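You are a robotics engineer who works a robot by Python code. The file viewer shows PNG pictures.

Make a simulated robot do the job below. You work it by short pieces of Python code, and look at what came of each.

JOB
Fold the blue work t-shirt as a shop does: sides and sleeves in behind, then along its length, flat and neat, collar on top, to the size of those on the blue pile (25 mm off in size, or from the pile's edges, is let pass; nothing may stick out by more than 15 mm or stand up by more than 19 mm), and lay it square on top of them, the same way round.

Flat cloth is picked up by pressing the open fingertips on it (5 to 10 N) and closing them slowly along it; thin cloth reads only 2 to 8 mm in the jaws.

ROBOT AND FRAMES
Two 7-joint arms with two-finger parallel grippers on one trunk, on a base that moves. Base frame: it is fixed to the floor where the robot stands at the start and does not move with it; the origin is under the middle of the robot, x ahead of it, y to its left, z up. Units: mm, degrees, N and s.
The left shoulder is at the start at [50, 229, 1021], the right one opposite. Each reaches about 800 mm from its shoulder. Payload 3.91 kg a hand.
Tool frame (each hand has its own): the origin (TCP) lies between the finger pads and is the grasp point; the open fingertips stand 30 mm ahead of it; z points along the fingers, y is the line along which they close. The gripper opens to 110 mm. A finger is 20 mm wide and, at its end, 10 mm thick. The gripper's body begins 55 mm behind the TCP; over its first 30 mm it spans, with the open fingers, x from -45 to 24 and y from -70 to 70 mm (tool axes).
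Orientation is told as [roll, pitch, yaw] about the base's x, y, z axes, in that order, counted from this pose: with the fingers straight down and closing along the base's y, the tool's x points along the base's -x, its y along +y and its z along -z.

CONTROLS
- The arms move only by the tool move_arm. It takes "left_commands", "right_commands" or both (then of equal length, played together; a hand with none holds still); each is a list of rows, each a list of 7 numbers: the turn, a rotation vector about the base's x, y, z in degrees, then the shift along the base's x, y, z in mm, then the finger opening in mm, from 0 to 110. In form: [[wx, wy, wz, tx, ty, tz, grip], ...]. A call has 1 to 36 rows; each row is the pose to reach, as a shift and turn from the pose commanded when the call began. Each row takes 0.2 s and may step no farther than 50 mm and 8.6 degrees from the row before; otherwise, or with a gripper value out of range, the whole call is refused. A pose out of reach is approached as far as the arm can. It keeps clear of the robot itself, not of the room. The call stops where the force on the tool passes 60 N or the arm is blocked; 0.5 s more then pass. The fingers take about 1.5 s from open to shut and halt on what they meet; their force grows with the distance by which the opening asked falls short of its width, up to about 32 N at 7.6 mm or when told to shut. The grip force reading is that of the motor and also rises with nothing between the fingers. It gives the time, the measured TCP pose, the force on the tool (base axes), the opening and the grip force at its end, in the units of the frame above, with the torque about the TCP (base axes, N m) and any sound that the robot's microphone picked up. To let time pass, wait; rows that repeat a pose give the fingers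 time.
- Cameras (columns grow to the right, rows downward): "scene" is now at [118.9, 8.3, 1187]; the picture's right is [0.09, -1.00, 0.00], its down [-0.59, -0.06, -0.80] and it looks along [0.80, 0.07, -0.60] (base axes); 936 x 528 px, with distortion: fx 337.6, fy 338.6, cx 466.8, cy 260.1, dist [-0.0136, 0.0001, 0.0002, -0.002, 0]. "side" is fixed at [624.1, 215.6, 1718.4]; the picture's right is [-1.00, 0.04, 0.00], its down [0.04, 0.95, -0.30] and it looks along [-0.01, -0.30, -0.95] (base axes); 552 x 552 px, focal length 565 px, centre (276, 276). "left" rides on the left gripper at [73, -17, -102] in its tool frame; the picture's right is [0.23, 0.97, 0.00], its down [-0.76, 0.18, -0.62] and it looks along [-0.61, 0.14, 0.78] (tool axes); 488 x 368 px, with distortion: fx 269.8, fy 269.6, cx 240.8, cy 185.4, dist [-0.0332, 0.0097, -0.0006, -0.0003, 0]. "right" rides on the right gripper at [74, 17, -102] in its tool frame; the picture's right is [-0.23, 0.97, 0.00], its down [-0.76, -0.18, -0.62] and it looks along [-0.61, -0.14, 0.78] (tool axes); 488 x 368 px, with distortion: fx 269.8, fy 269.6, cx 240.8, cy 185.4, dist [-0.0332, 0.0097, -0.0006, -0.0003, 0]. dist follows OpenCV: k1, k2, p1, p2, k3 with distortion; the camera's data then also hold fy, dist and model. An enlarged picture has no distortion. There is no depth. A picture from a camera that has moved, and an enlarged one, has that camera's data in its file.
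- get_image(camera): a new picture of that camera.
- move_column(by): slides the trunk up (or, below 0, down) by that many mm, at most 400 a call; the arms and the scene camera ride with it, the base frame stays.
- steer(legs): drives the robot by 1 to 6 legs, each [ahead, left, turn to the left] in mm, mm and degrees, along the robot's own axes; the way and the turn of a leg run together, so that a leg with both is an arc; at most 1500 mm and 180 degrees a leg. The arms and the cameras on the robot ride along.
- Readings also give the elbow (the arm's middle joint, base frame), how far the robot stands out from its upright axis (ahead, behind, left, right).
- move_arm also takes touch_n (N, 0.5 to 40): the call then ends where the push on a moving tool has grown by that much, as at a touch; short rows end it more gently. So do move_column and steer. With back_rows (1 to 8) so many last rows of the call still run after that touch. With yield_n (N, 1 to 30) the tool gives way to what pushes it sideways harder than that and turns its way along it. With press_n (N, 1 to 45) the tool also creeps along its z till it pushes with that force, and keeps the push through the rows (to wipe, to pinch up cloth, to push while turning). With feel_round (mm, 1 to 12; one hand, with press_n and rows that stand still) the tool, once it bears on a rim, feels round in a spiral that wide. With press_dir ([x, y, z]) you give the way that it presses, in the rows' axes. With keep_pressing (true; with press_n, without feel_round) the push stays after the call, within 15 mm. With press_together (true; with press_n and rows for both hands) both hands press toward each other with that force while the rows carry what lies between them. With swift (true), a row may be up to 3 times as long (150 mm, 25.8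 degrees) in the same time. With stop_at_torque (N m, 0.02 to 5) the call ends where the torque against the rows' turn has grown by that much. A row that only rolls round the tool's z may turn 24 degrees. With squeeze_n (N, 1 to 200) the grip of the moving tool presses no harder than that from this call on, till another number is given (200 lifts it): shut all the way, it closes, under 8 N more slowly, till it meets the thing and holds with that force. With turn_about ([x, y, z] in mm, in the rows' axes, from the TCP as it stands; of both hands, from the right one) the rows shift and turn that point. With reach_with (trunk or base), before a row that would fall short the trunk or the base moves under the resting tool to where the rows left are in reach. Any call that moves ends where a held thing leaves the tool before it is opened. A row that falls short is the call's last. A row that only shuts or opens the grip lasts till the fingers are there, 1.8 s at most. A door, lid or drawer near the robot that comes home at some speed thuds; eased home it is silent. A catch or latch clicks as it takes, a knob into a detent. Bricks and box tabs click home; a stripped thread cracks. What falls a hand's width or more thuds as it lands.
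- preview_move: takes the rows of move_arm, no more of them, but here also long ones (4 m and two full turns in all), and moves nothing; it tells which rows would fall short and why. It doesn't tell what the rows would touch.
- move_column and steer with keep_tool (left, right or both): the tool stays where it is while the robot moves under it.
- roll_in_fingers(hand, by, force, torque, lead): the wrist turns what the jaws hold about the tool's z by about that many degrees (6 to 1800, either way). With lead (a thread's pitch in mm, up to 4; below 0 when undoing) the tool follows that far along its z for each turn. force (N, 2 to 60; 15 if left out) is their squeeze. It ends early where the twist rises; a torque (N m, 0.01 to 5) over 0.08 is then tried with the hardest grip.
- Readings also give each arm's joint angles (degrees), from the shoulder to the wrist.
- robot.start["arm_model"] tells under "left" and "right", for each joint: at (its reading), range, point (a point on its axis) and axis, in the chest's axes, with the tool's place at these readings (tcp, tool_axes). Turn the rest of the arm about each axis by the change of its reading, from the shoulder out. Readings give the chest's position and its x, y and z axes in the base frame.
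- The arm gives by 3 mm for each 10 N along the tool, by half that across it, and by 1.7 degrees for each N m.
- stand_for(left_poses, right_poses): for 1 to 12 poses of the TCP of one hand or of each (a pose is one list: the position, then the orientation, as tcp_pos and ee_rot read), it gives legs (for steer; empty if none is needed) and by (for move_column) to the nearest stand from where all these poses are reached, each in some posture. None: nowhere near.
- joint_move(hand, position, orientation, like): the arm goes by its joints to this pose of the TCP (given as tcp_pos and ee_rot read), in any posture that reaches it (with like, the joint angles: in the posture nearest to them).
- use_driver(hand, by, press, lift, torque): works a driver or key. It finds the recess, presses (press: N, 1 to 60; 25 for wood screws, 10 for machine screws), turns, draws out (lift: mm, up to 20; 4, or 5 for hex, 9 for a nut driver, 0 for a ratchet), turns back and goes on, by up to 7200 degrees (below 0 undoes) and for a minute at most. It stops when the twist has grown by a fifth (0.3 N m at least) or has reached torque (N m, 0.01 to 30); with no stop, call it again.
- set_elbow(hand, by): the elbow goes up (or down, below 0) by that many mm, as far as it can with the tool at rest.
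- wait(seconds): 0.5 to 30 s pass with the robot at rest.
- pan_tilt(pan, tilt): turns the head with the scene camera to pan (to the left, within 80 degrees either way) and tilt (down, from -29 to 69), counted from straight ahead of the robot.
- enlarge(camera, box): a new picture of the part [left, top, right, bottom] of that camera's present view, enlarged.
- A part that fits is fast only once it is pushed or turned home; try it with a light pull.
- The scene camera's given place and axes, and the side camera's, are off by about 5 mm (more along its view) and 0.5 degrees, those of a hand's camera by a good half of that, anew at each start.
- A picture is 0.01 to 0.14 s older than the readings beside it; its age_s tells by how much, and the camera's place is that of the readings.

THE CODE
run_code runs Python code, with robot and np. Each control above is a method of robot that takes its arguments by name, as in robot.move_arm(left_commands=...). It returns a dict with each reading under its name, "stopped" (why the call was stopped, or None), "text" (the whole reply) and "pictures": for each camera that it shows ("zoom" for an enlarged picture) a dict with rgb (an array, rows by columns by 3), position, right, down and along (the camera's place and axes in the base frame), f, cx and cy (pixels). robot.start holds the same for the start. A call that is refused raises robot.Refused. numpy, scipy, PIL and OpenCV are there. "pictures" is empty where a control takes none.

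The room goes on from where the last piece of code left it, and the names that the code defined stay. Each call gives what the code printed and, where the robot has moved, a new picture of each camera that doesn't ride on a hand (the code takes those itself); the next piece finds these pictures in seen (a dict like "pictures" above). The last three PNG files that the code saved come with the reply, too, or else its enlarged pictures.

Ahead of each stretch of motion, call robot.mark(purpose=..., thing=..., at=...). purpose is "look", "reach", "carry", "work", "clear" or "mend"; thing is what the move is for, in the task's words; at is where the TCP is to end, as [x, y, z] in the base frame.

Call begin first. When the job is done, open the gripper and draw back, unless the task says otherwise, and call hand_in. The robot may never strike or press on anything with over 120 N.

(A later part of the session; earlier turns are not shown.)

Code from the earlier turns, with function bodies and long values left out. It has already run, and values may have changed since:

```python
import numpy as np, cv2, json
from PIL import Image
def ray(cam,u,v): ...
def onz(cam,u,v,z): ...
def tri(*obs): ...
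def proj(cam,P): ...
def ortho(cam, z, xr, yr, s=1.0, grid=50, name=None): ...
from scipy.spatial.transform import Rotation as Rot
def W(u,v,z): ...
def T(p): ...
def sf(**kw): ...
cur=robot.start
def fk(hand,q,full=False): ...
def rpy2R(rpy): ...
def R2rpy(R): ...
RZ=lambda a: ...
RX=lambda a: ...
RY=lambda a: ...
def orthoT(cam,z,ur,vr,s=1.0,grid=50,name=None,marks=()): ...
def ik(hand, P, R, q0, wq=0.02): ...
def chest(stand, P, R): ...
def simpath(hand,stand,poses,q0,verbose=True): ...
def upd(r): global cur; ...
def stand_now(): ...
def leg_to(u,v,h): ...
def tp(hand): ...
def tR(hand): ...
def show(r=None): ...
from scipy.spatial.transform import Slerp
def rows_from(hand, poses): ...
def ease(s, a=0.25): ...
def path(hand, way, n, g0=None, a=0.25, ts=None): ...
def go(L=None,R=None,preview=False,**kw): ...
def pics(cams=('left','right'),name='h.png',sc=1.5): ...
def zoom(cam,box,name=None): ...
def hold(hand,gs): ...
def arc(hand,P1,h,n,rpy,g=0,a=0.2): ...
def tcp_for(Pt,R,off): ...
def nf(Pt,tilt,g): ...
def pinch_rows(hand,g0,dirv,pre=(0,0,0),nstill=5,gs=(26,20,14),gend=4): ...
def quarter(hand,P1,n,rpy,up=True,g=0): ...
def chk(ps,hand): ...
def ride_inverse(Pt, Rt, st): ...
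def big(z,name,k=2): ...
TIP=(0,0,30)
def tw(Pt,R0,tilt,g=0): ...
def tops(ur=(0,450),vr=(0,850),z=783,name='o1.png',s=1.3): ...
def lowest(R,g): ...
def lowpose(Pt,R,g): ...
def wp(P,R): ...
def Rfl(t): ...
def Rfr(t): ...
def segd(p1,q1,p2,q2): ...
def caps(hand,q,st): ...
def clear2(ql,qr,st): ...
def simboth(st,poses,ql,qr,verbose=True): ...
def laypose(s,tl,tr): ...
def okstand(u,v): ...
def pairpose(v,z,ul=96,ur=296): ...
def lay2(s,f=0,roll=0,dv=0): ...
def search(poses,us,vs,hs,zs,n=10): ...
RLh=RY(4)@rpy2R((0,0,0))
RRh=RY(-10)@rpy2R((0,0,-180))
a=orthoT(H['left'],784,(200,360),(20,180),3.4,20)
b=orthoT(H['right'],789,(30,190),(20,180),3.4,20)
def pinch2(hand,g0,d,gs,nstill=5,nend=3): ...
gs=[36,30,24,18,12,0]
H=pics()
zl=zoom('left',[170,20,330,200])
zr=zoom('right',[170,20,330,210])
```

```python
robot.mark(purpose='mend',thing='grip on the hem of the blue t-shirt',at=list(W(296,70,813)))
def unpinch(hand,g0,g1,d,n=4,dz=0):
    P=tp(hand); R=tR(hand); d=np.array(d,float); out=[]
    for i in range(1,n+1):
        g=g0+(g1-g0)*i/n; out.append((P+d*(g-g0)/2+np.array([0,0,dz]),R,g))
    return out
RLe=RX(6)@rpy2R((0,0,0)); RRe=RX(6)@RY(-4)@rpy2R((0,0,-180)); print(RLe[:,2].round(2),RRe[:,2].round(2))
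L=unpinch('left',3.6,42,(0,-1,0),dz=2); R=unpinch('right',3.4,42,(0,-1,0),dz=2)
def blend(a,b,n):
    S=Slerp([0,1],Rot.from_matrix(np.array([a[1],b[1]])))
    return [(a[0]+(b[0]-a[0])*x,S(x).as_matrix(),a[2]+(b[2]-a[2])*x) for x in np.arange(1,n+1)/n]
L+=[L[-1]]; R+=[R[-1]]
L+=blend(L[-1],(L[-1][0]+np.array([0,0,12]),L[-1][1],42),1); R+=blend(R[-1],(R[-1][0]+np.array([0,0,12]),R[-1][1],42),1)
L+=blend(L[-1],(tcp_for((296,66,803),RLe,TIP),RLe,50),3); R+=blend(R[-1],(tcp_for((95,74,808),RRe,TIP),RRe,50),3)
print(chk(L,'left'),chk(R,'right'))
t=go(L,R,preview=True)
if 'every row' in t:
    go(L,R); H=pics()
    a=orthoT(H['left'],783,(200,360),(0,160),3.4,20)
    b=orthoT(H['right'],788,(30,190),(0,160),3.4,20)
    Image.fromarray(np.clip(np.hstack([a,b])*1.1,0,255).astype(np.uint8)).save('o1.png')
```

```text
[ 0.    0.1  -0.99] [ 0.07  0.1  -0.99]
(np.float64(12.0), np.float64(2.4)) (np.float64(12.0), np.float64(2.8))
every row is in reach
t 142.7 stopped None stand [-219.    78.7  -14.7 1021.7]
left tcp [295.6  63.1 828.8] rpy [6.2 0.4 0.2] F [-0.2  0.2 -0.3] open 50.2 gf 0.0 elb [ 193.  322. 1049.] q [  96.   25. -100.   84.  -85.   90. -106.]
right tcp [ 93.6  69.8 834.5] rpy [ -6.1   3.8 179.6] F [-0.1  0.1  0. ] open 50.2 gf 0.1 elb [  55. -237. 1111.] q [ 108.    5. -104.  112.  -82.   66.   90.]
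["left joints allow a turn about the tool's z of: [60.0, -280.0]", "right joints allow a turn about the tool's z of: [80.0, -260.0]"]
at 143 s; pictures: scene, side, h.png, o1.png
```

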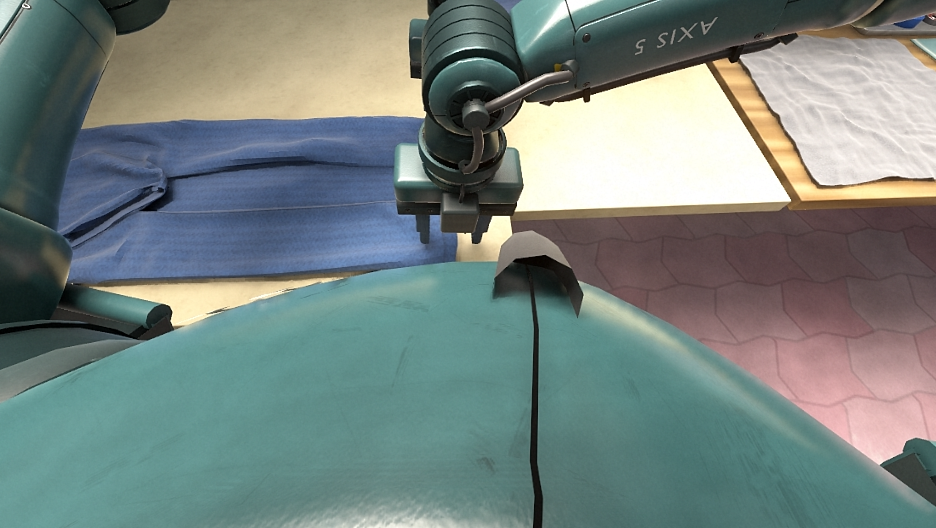

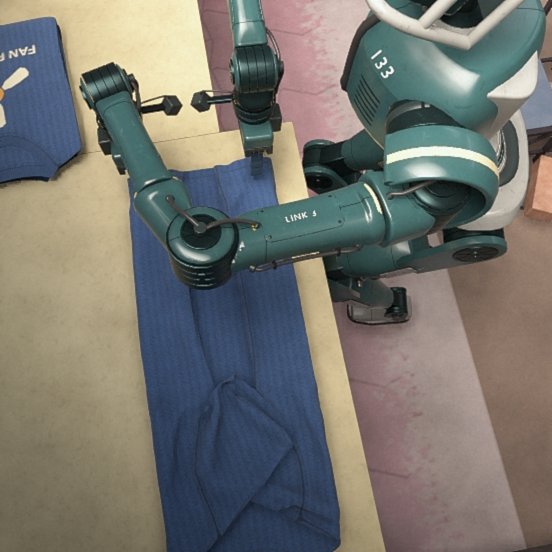

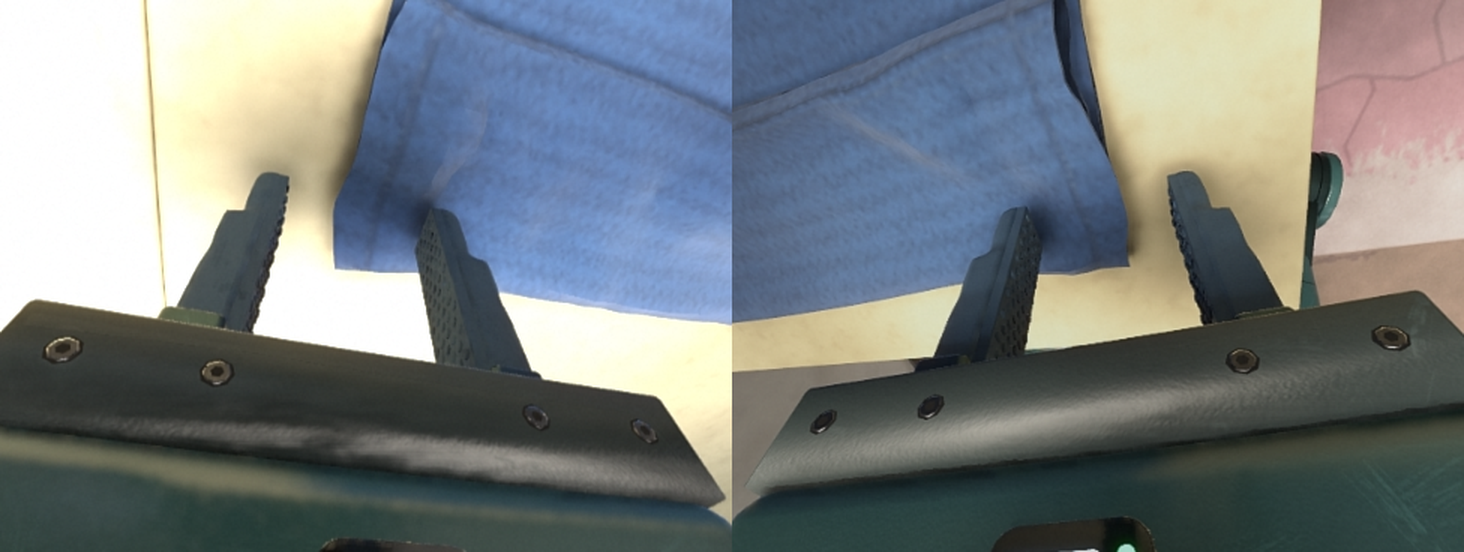

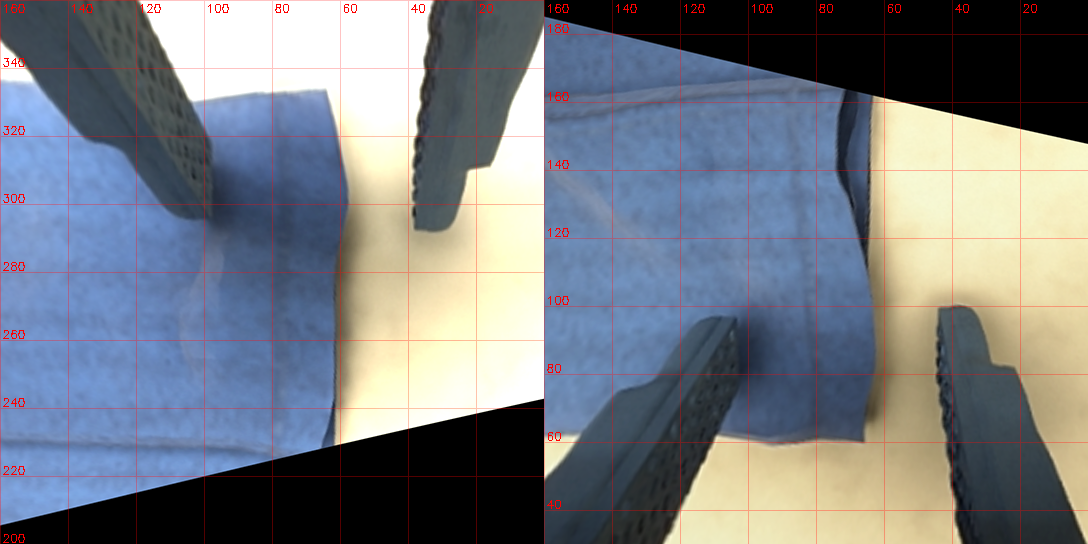

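```python
go(path('left',[(tcp_for((297,79,789),RLe,TIP),RLe,50)],3,g0=50),path('right',[(tcp_for((95,82,795),RRe,TIP),RRe,50)],3,g0=50))
gs=[43,36,29,22,14,0]
robot.mark(purpose='work',thing='pinch the hem of the blue t-shirt',at=list(W(297,100,813)))
go(pinch2('left',50,(0,21,0),gs,nend=2),pinch2('right',50,(0,21,0),gs,nend=2),press_n=6); H=pics()
zl=zoom('left',[170,20,330,200]); big(zl,'z1.png'); zr=zoom('right',[170,20,330,210]); big(zr,'z2.png')
```

```text
t 143.6 stopped None stand [-219.    78.7  -14.7 1021.7]
left tcp [297.2  75.8 818.5] rpy [ 6.1 -0.1  0.2] F [-0.3 -0.1  0.1] open 50.2 gf 0.0 elb [ 191.  334. 1044.] q [  95.   27. -100.   86.  -87.   88. -107.]
right tcp [ 93.   78.6 824.7] rpy [ -6.    3.8 179.6] F [-0.2 -0.2  0.1] open 50.2 gf 0.1 elb [  60. -227. 1106.] q [ 107.    3. -105.  111.  -83.   65.   92.]
["left joints allow a turn about the tool's z of: [60.0, -280.0]", "right joints allow a turn about the tool's z of: [80.0, -260.0]"]
t 146.6 stopped None stand [-219.    78.7  -14.7 1021.7]
left tcp [296.9  96.3 811.8] rpy [ 5.9 -0.1  0.2] F [-0.7 -1.6  5.4] open 7.4 gf 15.9 elb [ 188.  353. 1041.] q [  95.   30. -101.   89.  -88.   88. -107.]
right tcp [ 93.3 100.7 815.5] rpy [ -5.8   4.4 179.6] F [-0.  -1.5  5. ] open 4.9 gf 32.5 elb [  66. -204. 1099.] q [ 106.   -2. -105.  108.  -84.   65.   93.]
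["left joints allow a turn about the tool's z of: [60.0, -280.0]", "right joints allow a turn about the tool's z of: [80.0, -260.0]"]
at 147 s; pictures: scene, side, h.png, z1.png, z2.png
```

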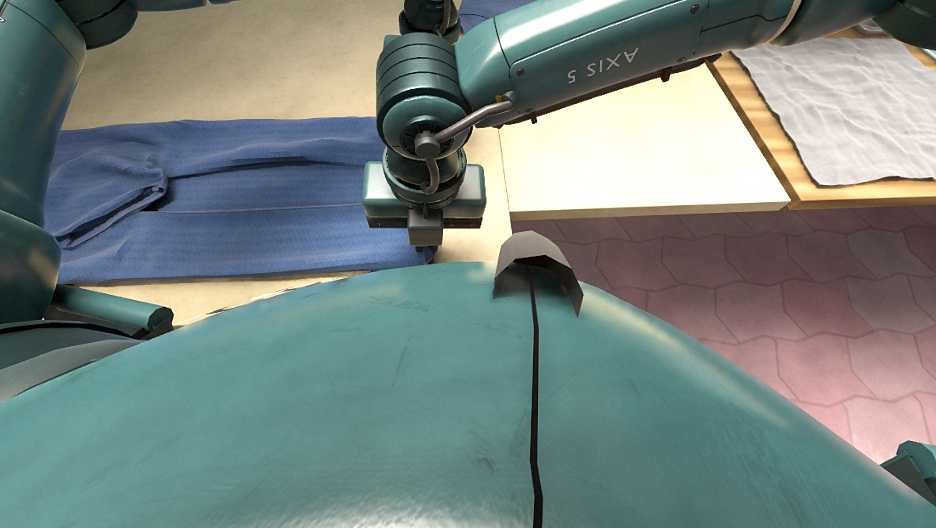

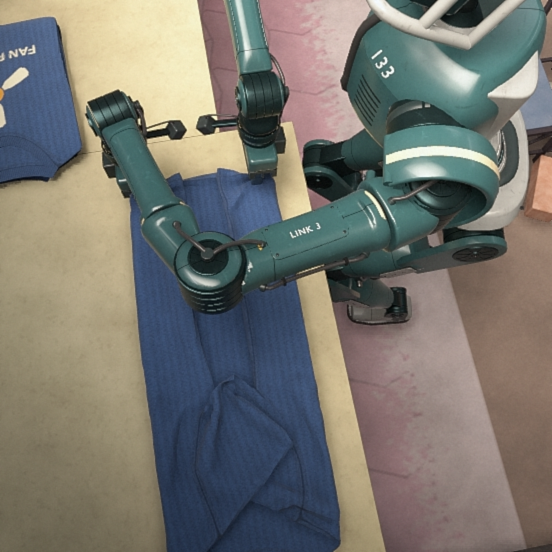

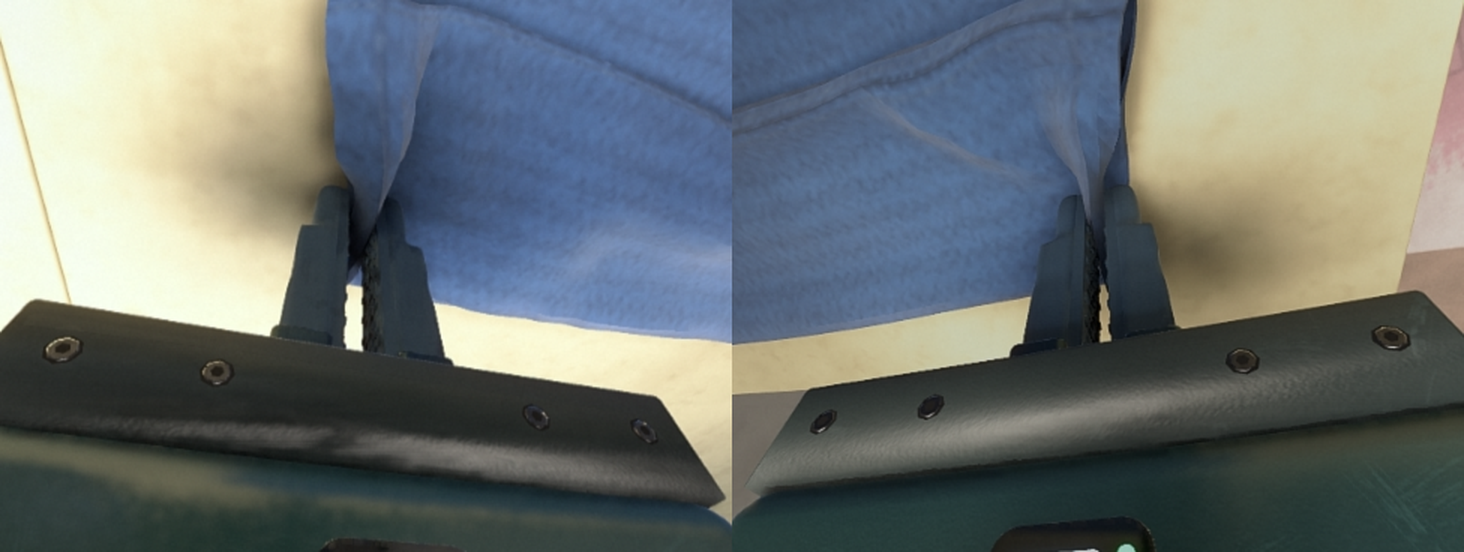

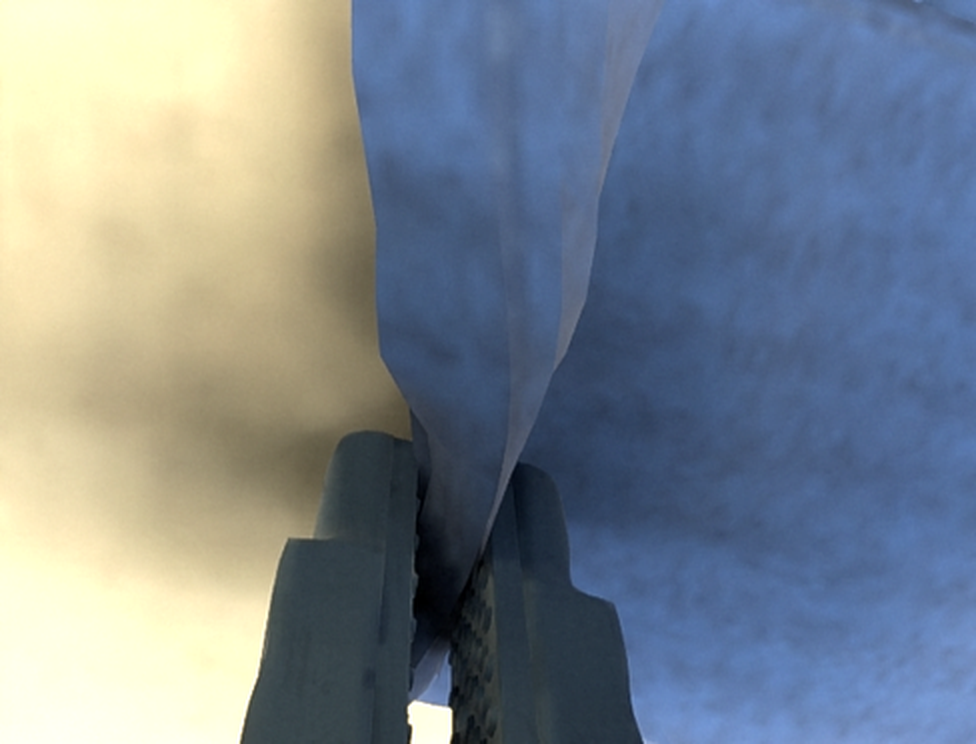

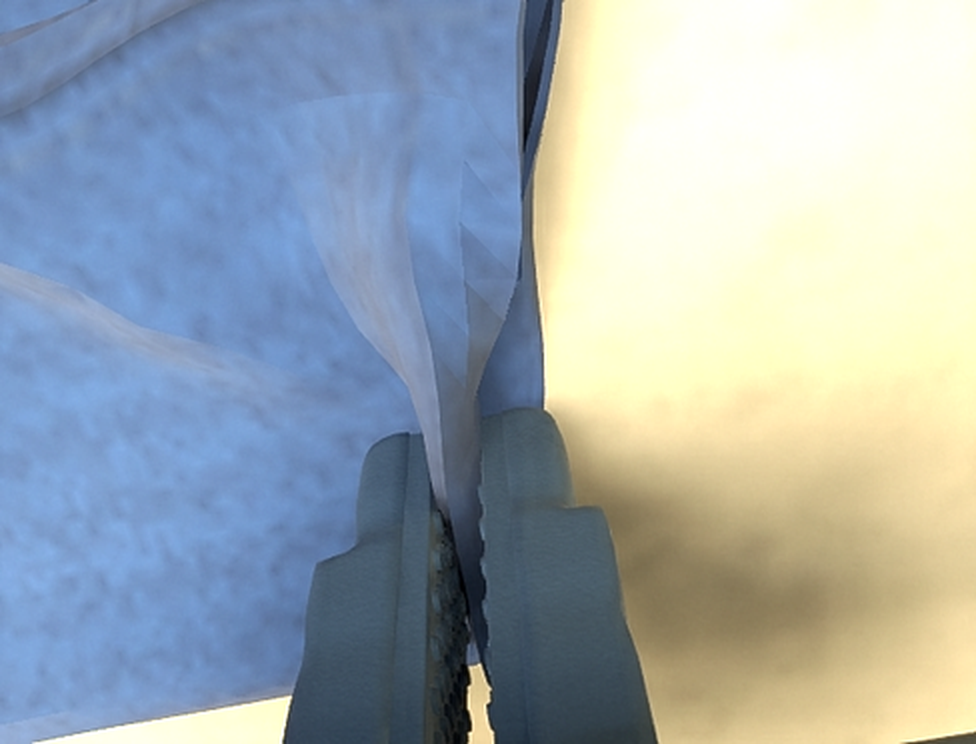

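```python
RLc=rpy2R((0,0,0)); RRc=RY(-7)@rpy2R((0,0,-180))
def pp(v,h,roll=0,ul=297,ur=95,dv=3,g=0):
    Rl=RX(roll)@RLc; Rr=RX(roll)@RRc
    return (tcp_for((ul,v,780+h),Rl,TIP),Rl,g),(tcp_for((ur,v+dv,785+h),Rr,TIP),Rr,g)
wl,wr=zip(*[pp(85,14,6),pp(-30,18,6),pp(-78,24,6),pp(-72,62,6)])
ts=[0.12,0.62,0.84,1.0]
L=path('left',wl,15,g0=0,ts=ts,a=0.15); R=path('right',wr,15,g0=0,ts=ts,a=0.15)
print(chk(L,'left'),chk(R,'right'))
t=go(L,R,preview=True)
if 'every row' in t:
    robot.mark(purpose='work',thing='draw the blue t-shirt clear of the wall and lift its hem',at=list(W(297,-75,872)))
    go(L,R); H=pics(); sc,sd=tops(vr=(-150,700))
```

```text
(np.float64(21.1), np.float64(0.1)) (np.float64(21.1), np.float64(1.1))
every row is in reach
t 150.0 stopped None stand [-219.    78.7  -14.7 1021.8]
left tcp [296.7 -73.7 869.2] rpy [ 6.   0.  -0.3] F [-0.2 -0.1 -0.5] open 6.8 gf 14.1 elb [ 174.  182. 1057.] q [  97.   -2.  -95.   54.  -83.   95. -111.]
right tcp [ 91.2 -72.1 874.4] rpy [ -6.1   6.8 179.3] F [ 0.   0.3 -0.2] open 4.9 gf 32.6 elb [ -30. -368. 1128.] q [ 114.   33. -106.  127.  -80.   69.   76.]
["left joints allow a turn about the tool's z of: [60.0, -280.0]", "right joints allow a turn about the tool's z of: [130.0, -250.0]"]
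at 150 s; pictures: scene, side, h.png, o1.png
```

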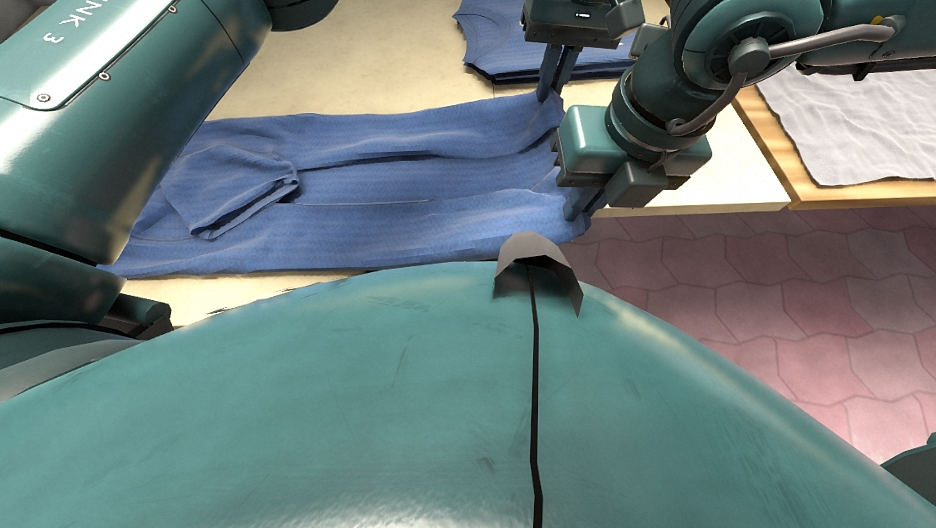

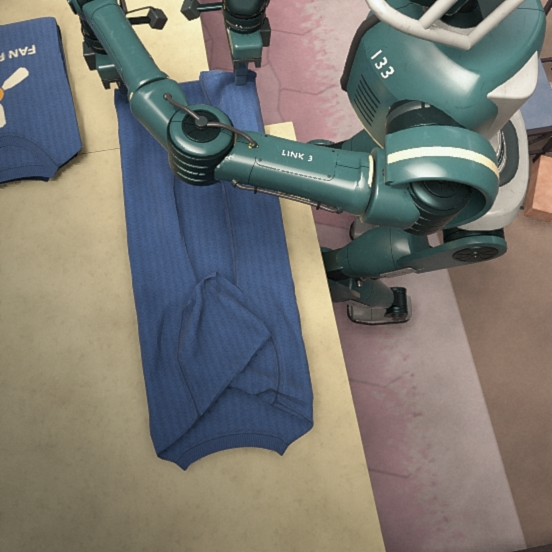

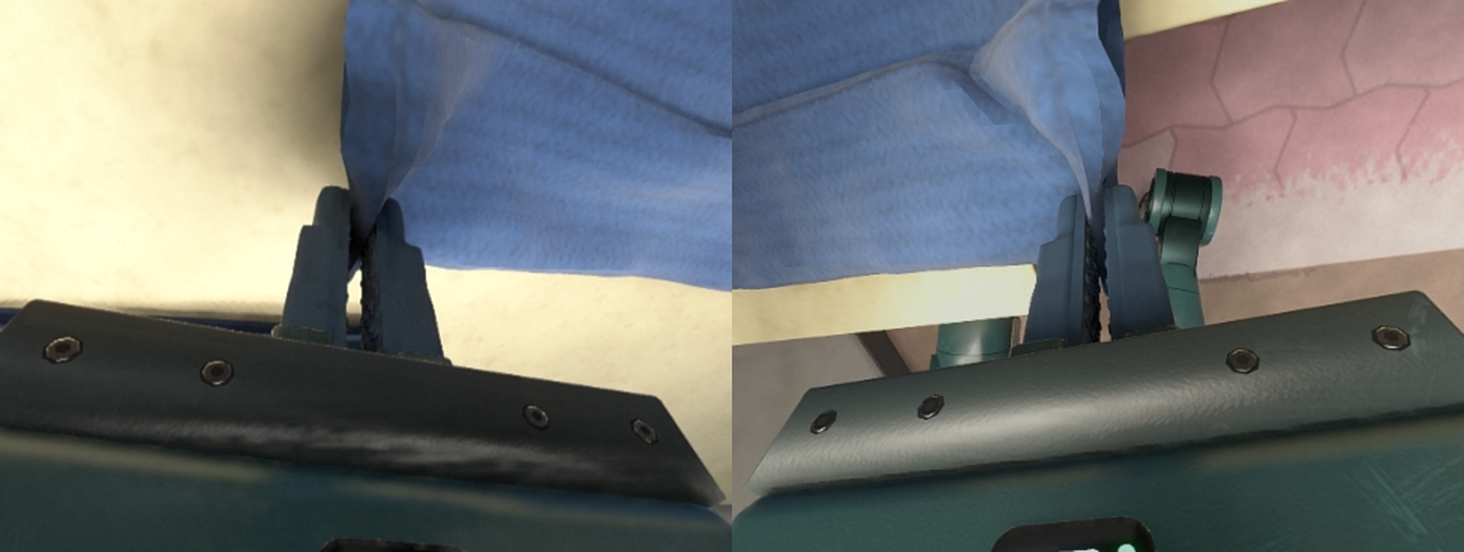

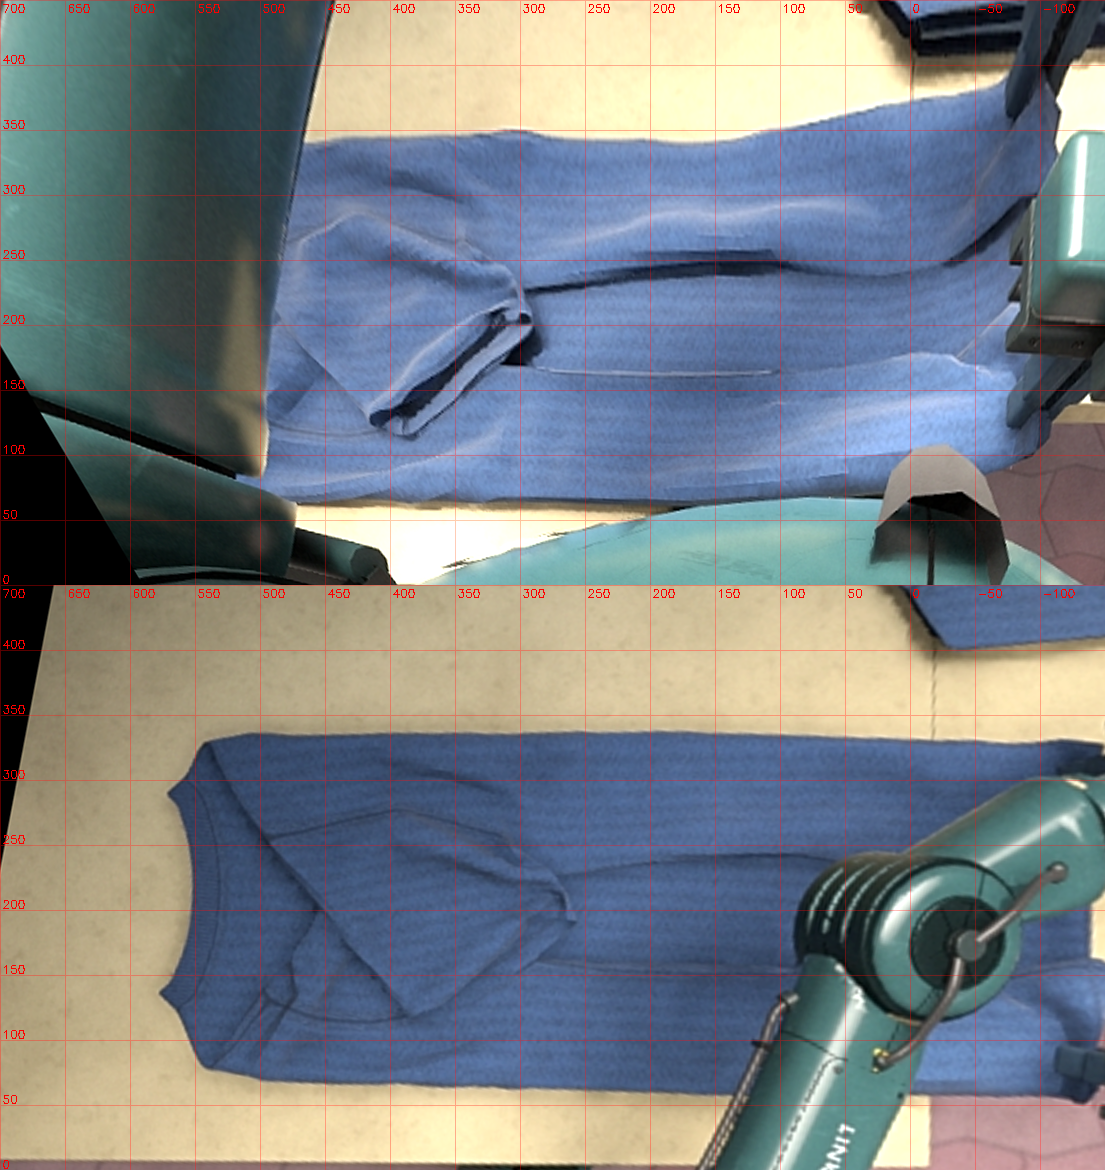

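```python
wl,wr=zip(*[pp(-45,125,4),pp(10,172,0)])
L=path('left',wl,7,g0=0); R=path('right',wr,7,g0=0)
print(chk(L,'left'),chk(R,'right'))
t=go(L,R,preview=True)
if 'every row' in t:
    robot.mark(purpose='work',thing='fold the blue t-shirt along its length',at=list(W(300,508,835)))
    go(L,R)
    leg=[float(x) for x in leg_to(-219,492,stand_now()[2])]; print(leg)
    upd(robot.steer(legs=[leg])); show(); H=pics(); sc,sd=tops(vr=(-50,800))
```

```text
(np.float64(27.4), np.float64(1.5)) (np.float64(27.5), np.float64(1.5))
every row is in reach
t 152.1 stopped None stand [-219.    78.7  -14.7 1021.5]
left tcp [297.5  10.3 981.7] rpy [ 0.  -0.1  0.1] F [-0.3  0.2 -0.4] open 6.8 gf 14.4 elb [ 183.  281. 1107.] q [ 106.   16.  -88.   71.  -77.  102. -109.]
right tcp [ 91.4  13.6 986.4] rpy [  -0.1    7.  -179.8] F [-0.1  0.  -0.4] open 4.9 gf 32.1 elb [  -8. -277. 1201.] q [126.  15. -94. 112. -62.  81.  79.]
["left joints allow a turn about the tool's z of: [60.0, -300.0]", "right joints allow a turn about the tool's z of: [130.0, -260.0]"]
[-104.8, 399.7, 0.0]
t 156.2 stopped None stand [-222.3  491.6  -14.4 1021.2]
left tcp [297.3 424.8 981.5] rpy [0.  0.  0.2] F [-0.3 -0.2 -0.6] open 6.8 gf 13.8 elb [ 182.  695. 1107.] q [ 106.   16.  -88.   71.  -77.  102. -109.]
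right tcp [ 91.4 427.8 986.2] rpy [  -0.2    7.  -179.6] F [ 0.1 -0.2 -0.3] open 4.9 gf 31.6 elb [  -7.  138. 1201.] q [126.  15. -94. 112. -62.  81.  79.]
at 157 s; pictures: scene, side, h.png, o1.png
```

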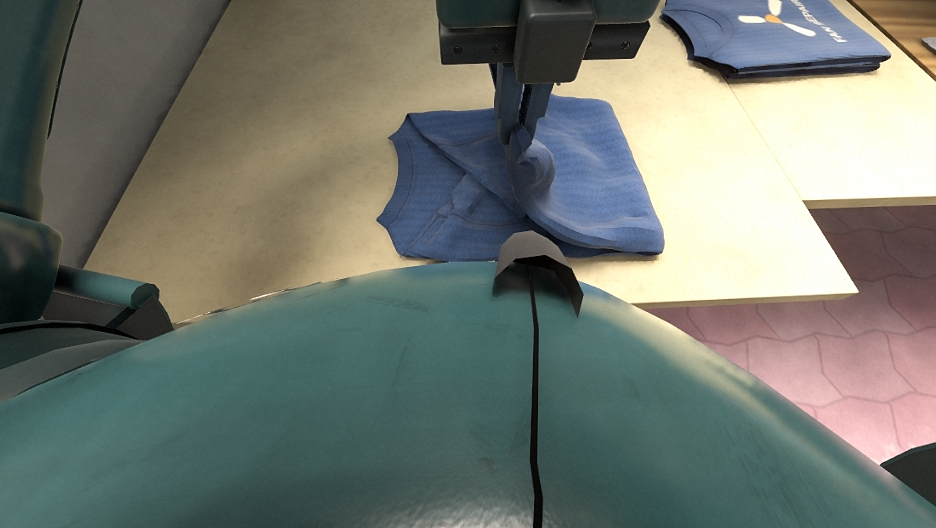

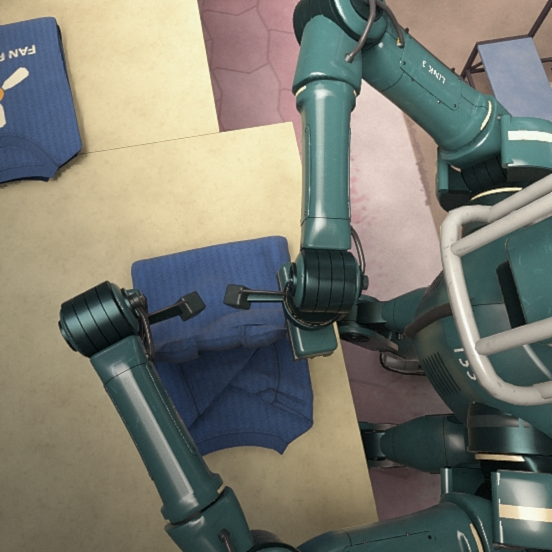

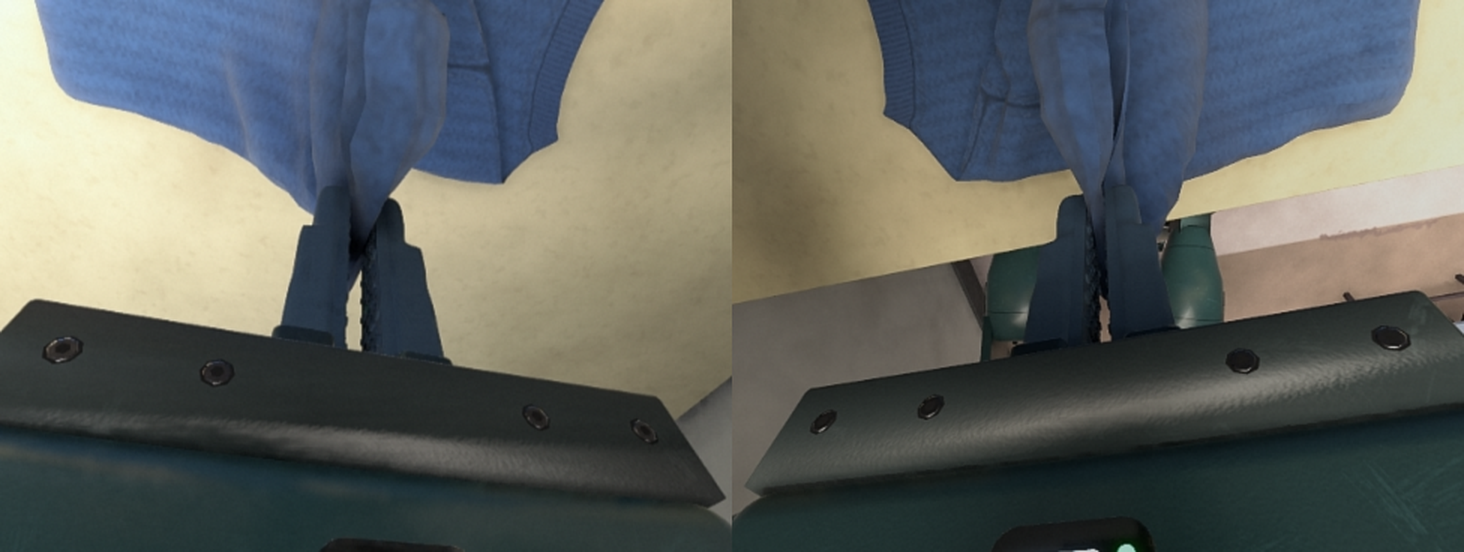

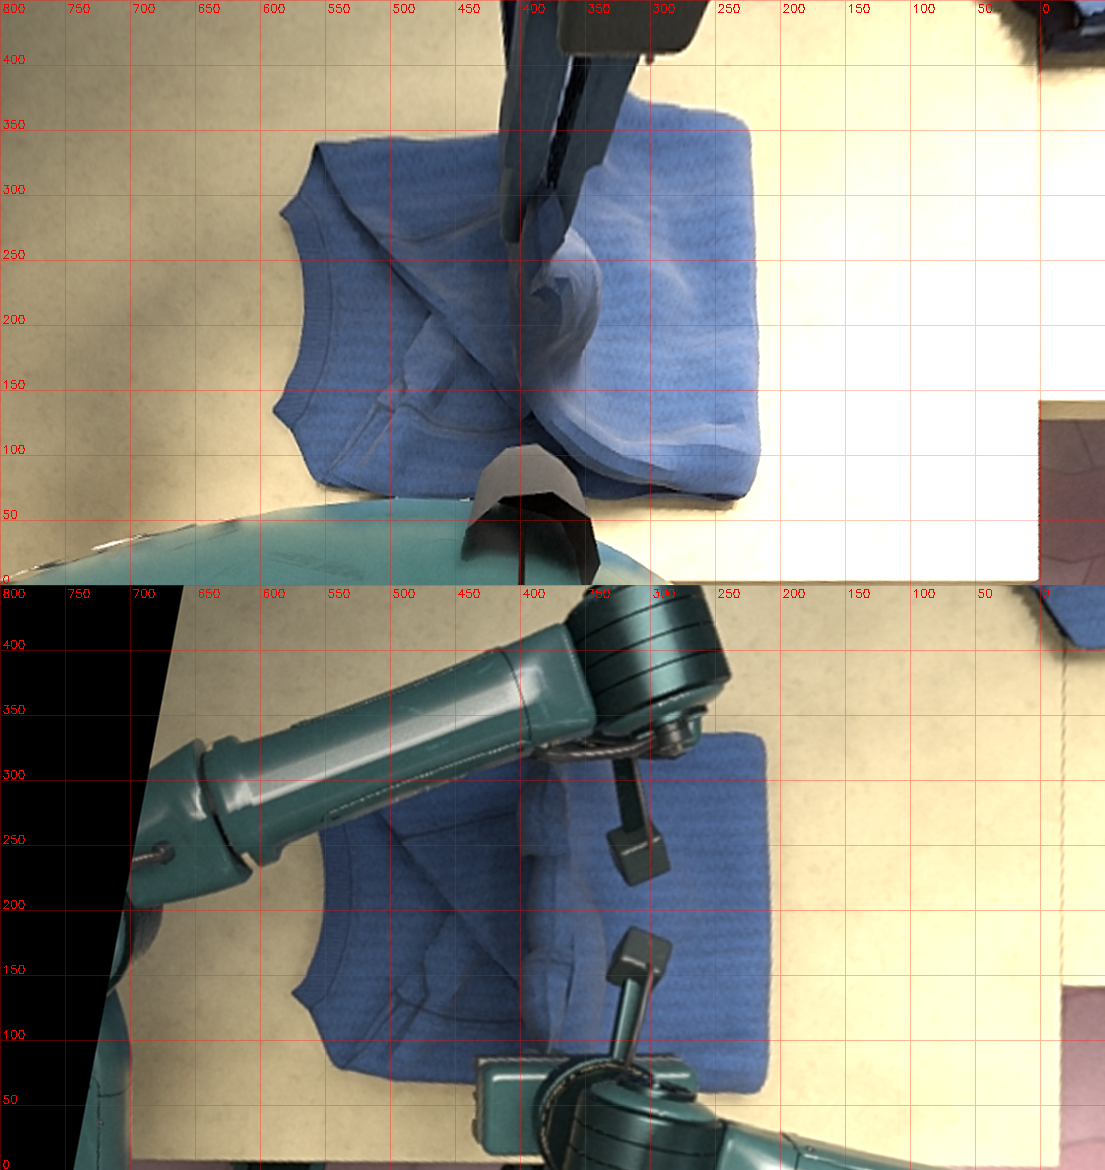

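```python
wl,wr=zip(*[pp(462,118,-2,300,98),pp(490,62,-3,303,101),pp(502,22,-3,304,102)])
L=path('left',wl,11,g0=0); R=path('right',wr,11,g0=0)
t=go(L,R,preview=True)
if 'every row' in t:
    go(L,R); H=pics(); sc,sd=tops(vr=(-50,800))
```

```text
every row is in reach
t 161.7 stopped None stand [-222.2  491.8  -14.4 1021.2]
left tcp [303.8 504.4 832.4] rpy [-3.1  0.   0. ] F [-0.5 -0.   0.9] open 6.8 gf 13.8 elb [ 182.  789. 1028.] q [  92.   35.  -92.   90.  -88.   86. -110.]
right tcp [ 98.5 507.4 836.2] rpy [   2.9    7.1 -179.7] F [-0.3 -0.2  0. ] open 4.9 gf 31.6 elb [  55.  242. 1145.] q [ 115.   -7. -108.  106.  -77.   68.   92.]
["left joints allow a turn about the tool's z of: [60.0, -280.0]", "right joints allow a turn about the tool's z of: [90.0, -260.0]"]
at 162 s; pictures: scene, side, h.png, o1.png
```

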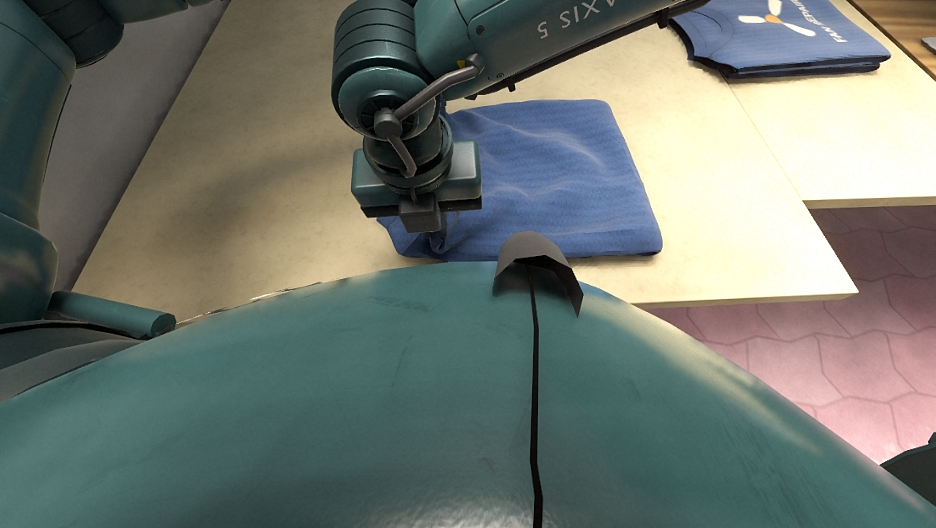

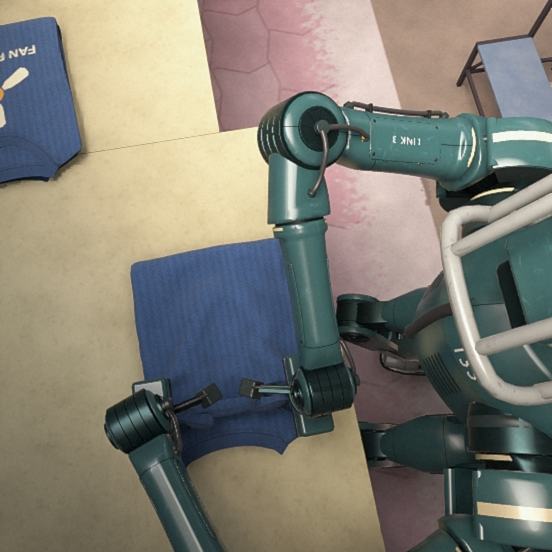

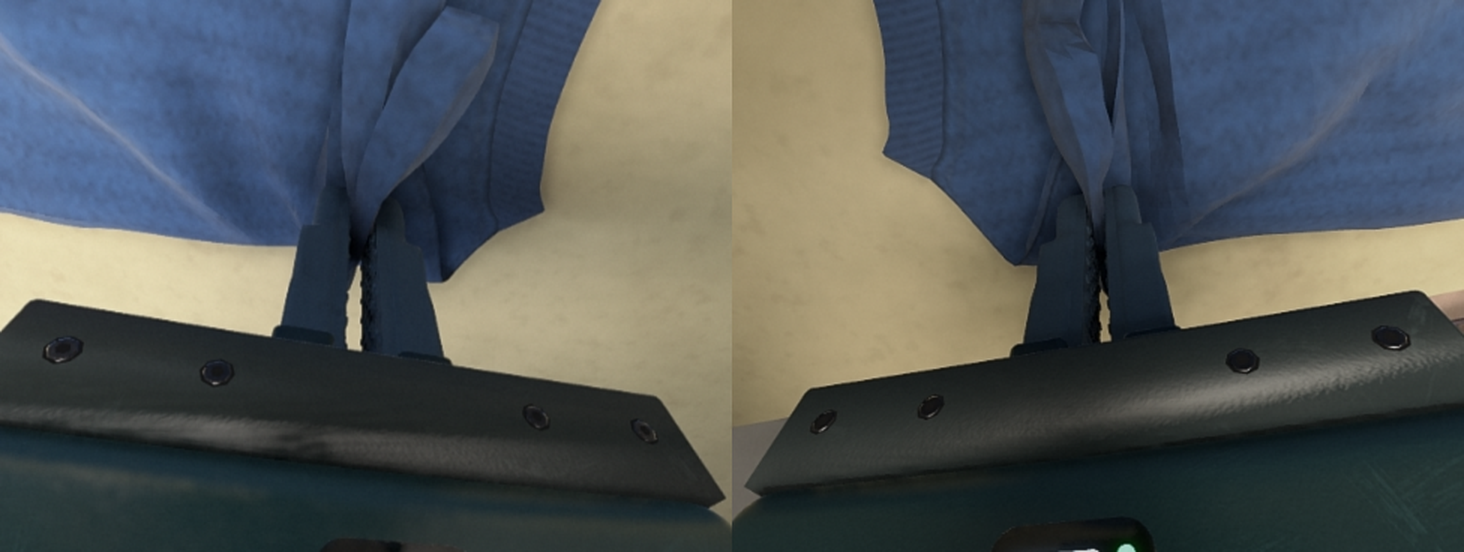

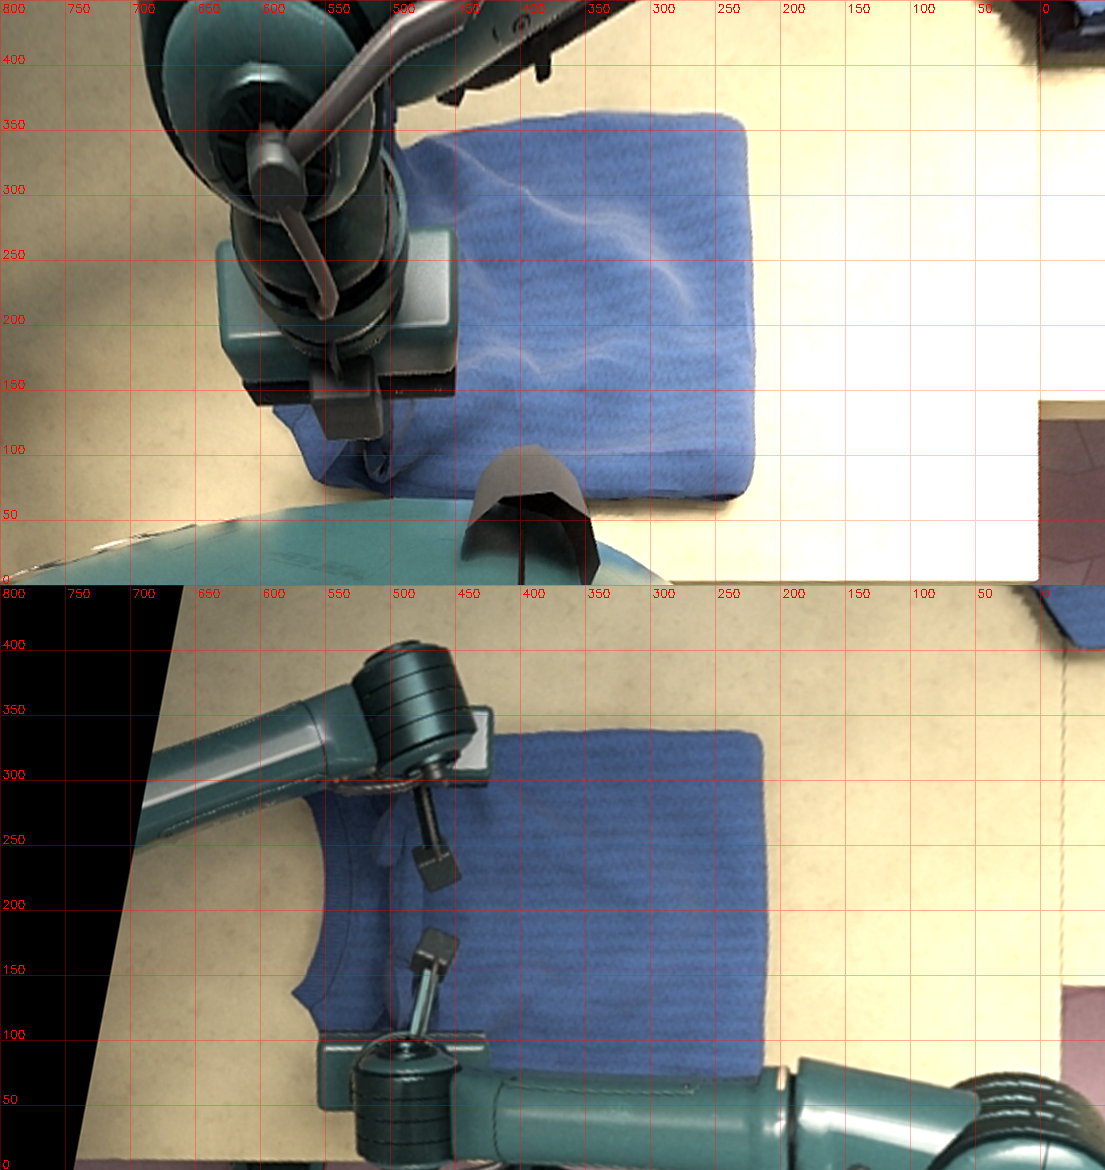

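```python
seq=[pp(503,20,-3,304,102,3,0),pp(507,19,-2,304,102,3,15),pp(512,18,-1,304,102,3,24),pp(522,17,0,304,102,3,24),pp(536,17,1,304,102,3,24),pp(550,17,2,304,102,3,24),pp(563,17,3,304,102,3,24),pp(574,17,4,304,102,3,24),pp(580,22,4,304,102,3,24),pp(580,36,4,304,102,3,24),pp(572,50,2,304,102,3,36),pp(562,56,0,304,102,3,48)]
L,R=[list(x) for x in zip(*seq)]
st=stand_now(); simboth(st,[((a[0],a[1]),(b[0],b[1])) for a,b in seq][::3]+[((seq[8][0][0],seq[8][0][1]),(seq[8][1][0],seq[8][1][1]))],cur['left_joint angles'],cur['right_joint angles'])
t=go(L,R,preview=True)
if 'every row' in t:
    robot.mark(purpose='work',thing='smooth the hem of the blue t-shirt',at=list(W(304,562,866)))
    go(L,R); H=pics(); sc,sd=tops(vr=(100,700),s=1.6,ur=(0,400))
```

```text
err 0 0 (18, 'cam', 'cam') L [  91.   34.  -92.   90.  -88.   86. -110.] [ 181.  789. 1027.] R [ 115.   -7. -108.  105.  -77.   68.   92.]
err 0 0 (18, 'cam', 'cam') L [  92.   36.  -94.   91.  -88.   88. -111.] [ 179.  795. 1029.] R [ 114.   -8. -107.  104.  -78.   66.   93.]
err 0 0 (17, 'cam', 'cam') L [  93.   41.  -95.   94.  -89.   90. -113.] [ 170.  820. 1032.] R [ 112.  -13. -105.   99.  -78.   65.   94.]
err 0 0 (17, 'cam', 'cam') L [  95.   43.  -94.   95.  -88.   92. -114.] [ 165.  831. 1040.] R [ 113.  -14. -103.   97.  -76.   66.   93.]
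err 0 0 (17, 'cam', 'cam') L [  94.   43.  -95.   95.  -89.   91. -114.] [ 165.  831. 1035.] R [ 112.  -15. -104.   97.  -77.   65.   94.]
every row is in reach
t 166.4 stopped None stand [-222.2  491.8  -14.3 1020.8]
left tcp [304.1 561.4 865.7] rpy [0.3 0.1 0. ] F [-0.5  0.4 -0.4] open 47.7 gf 0.1 elb [ 166.  828. 1047.] q [  96.   42.  -93.   94.  -85.   92. -114.]
right tcp [ 97.9 564.5 871.4] rpy [   0.     6.6 -180. ] F [-0.1  0.1  0. ] open 48.1 gf 0.1 elb [  52.  278. 1150.] q [ 116.  -13. -101.   97.  -72.   71.   91.]
["left joints allow a turn about the tool's z of: [50.0, -280.0]", "right joints allow a turn about the tool's z of: [90.0, -260.0]"]
at 166 s; pictures: scene, side, h.png, o1.png
```

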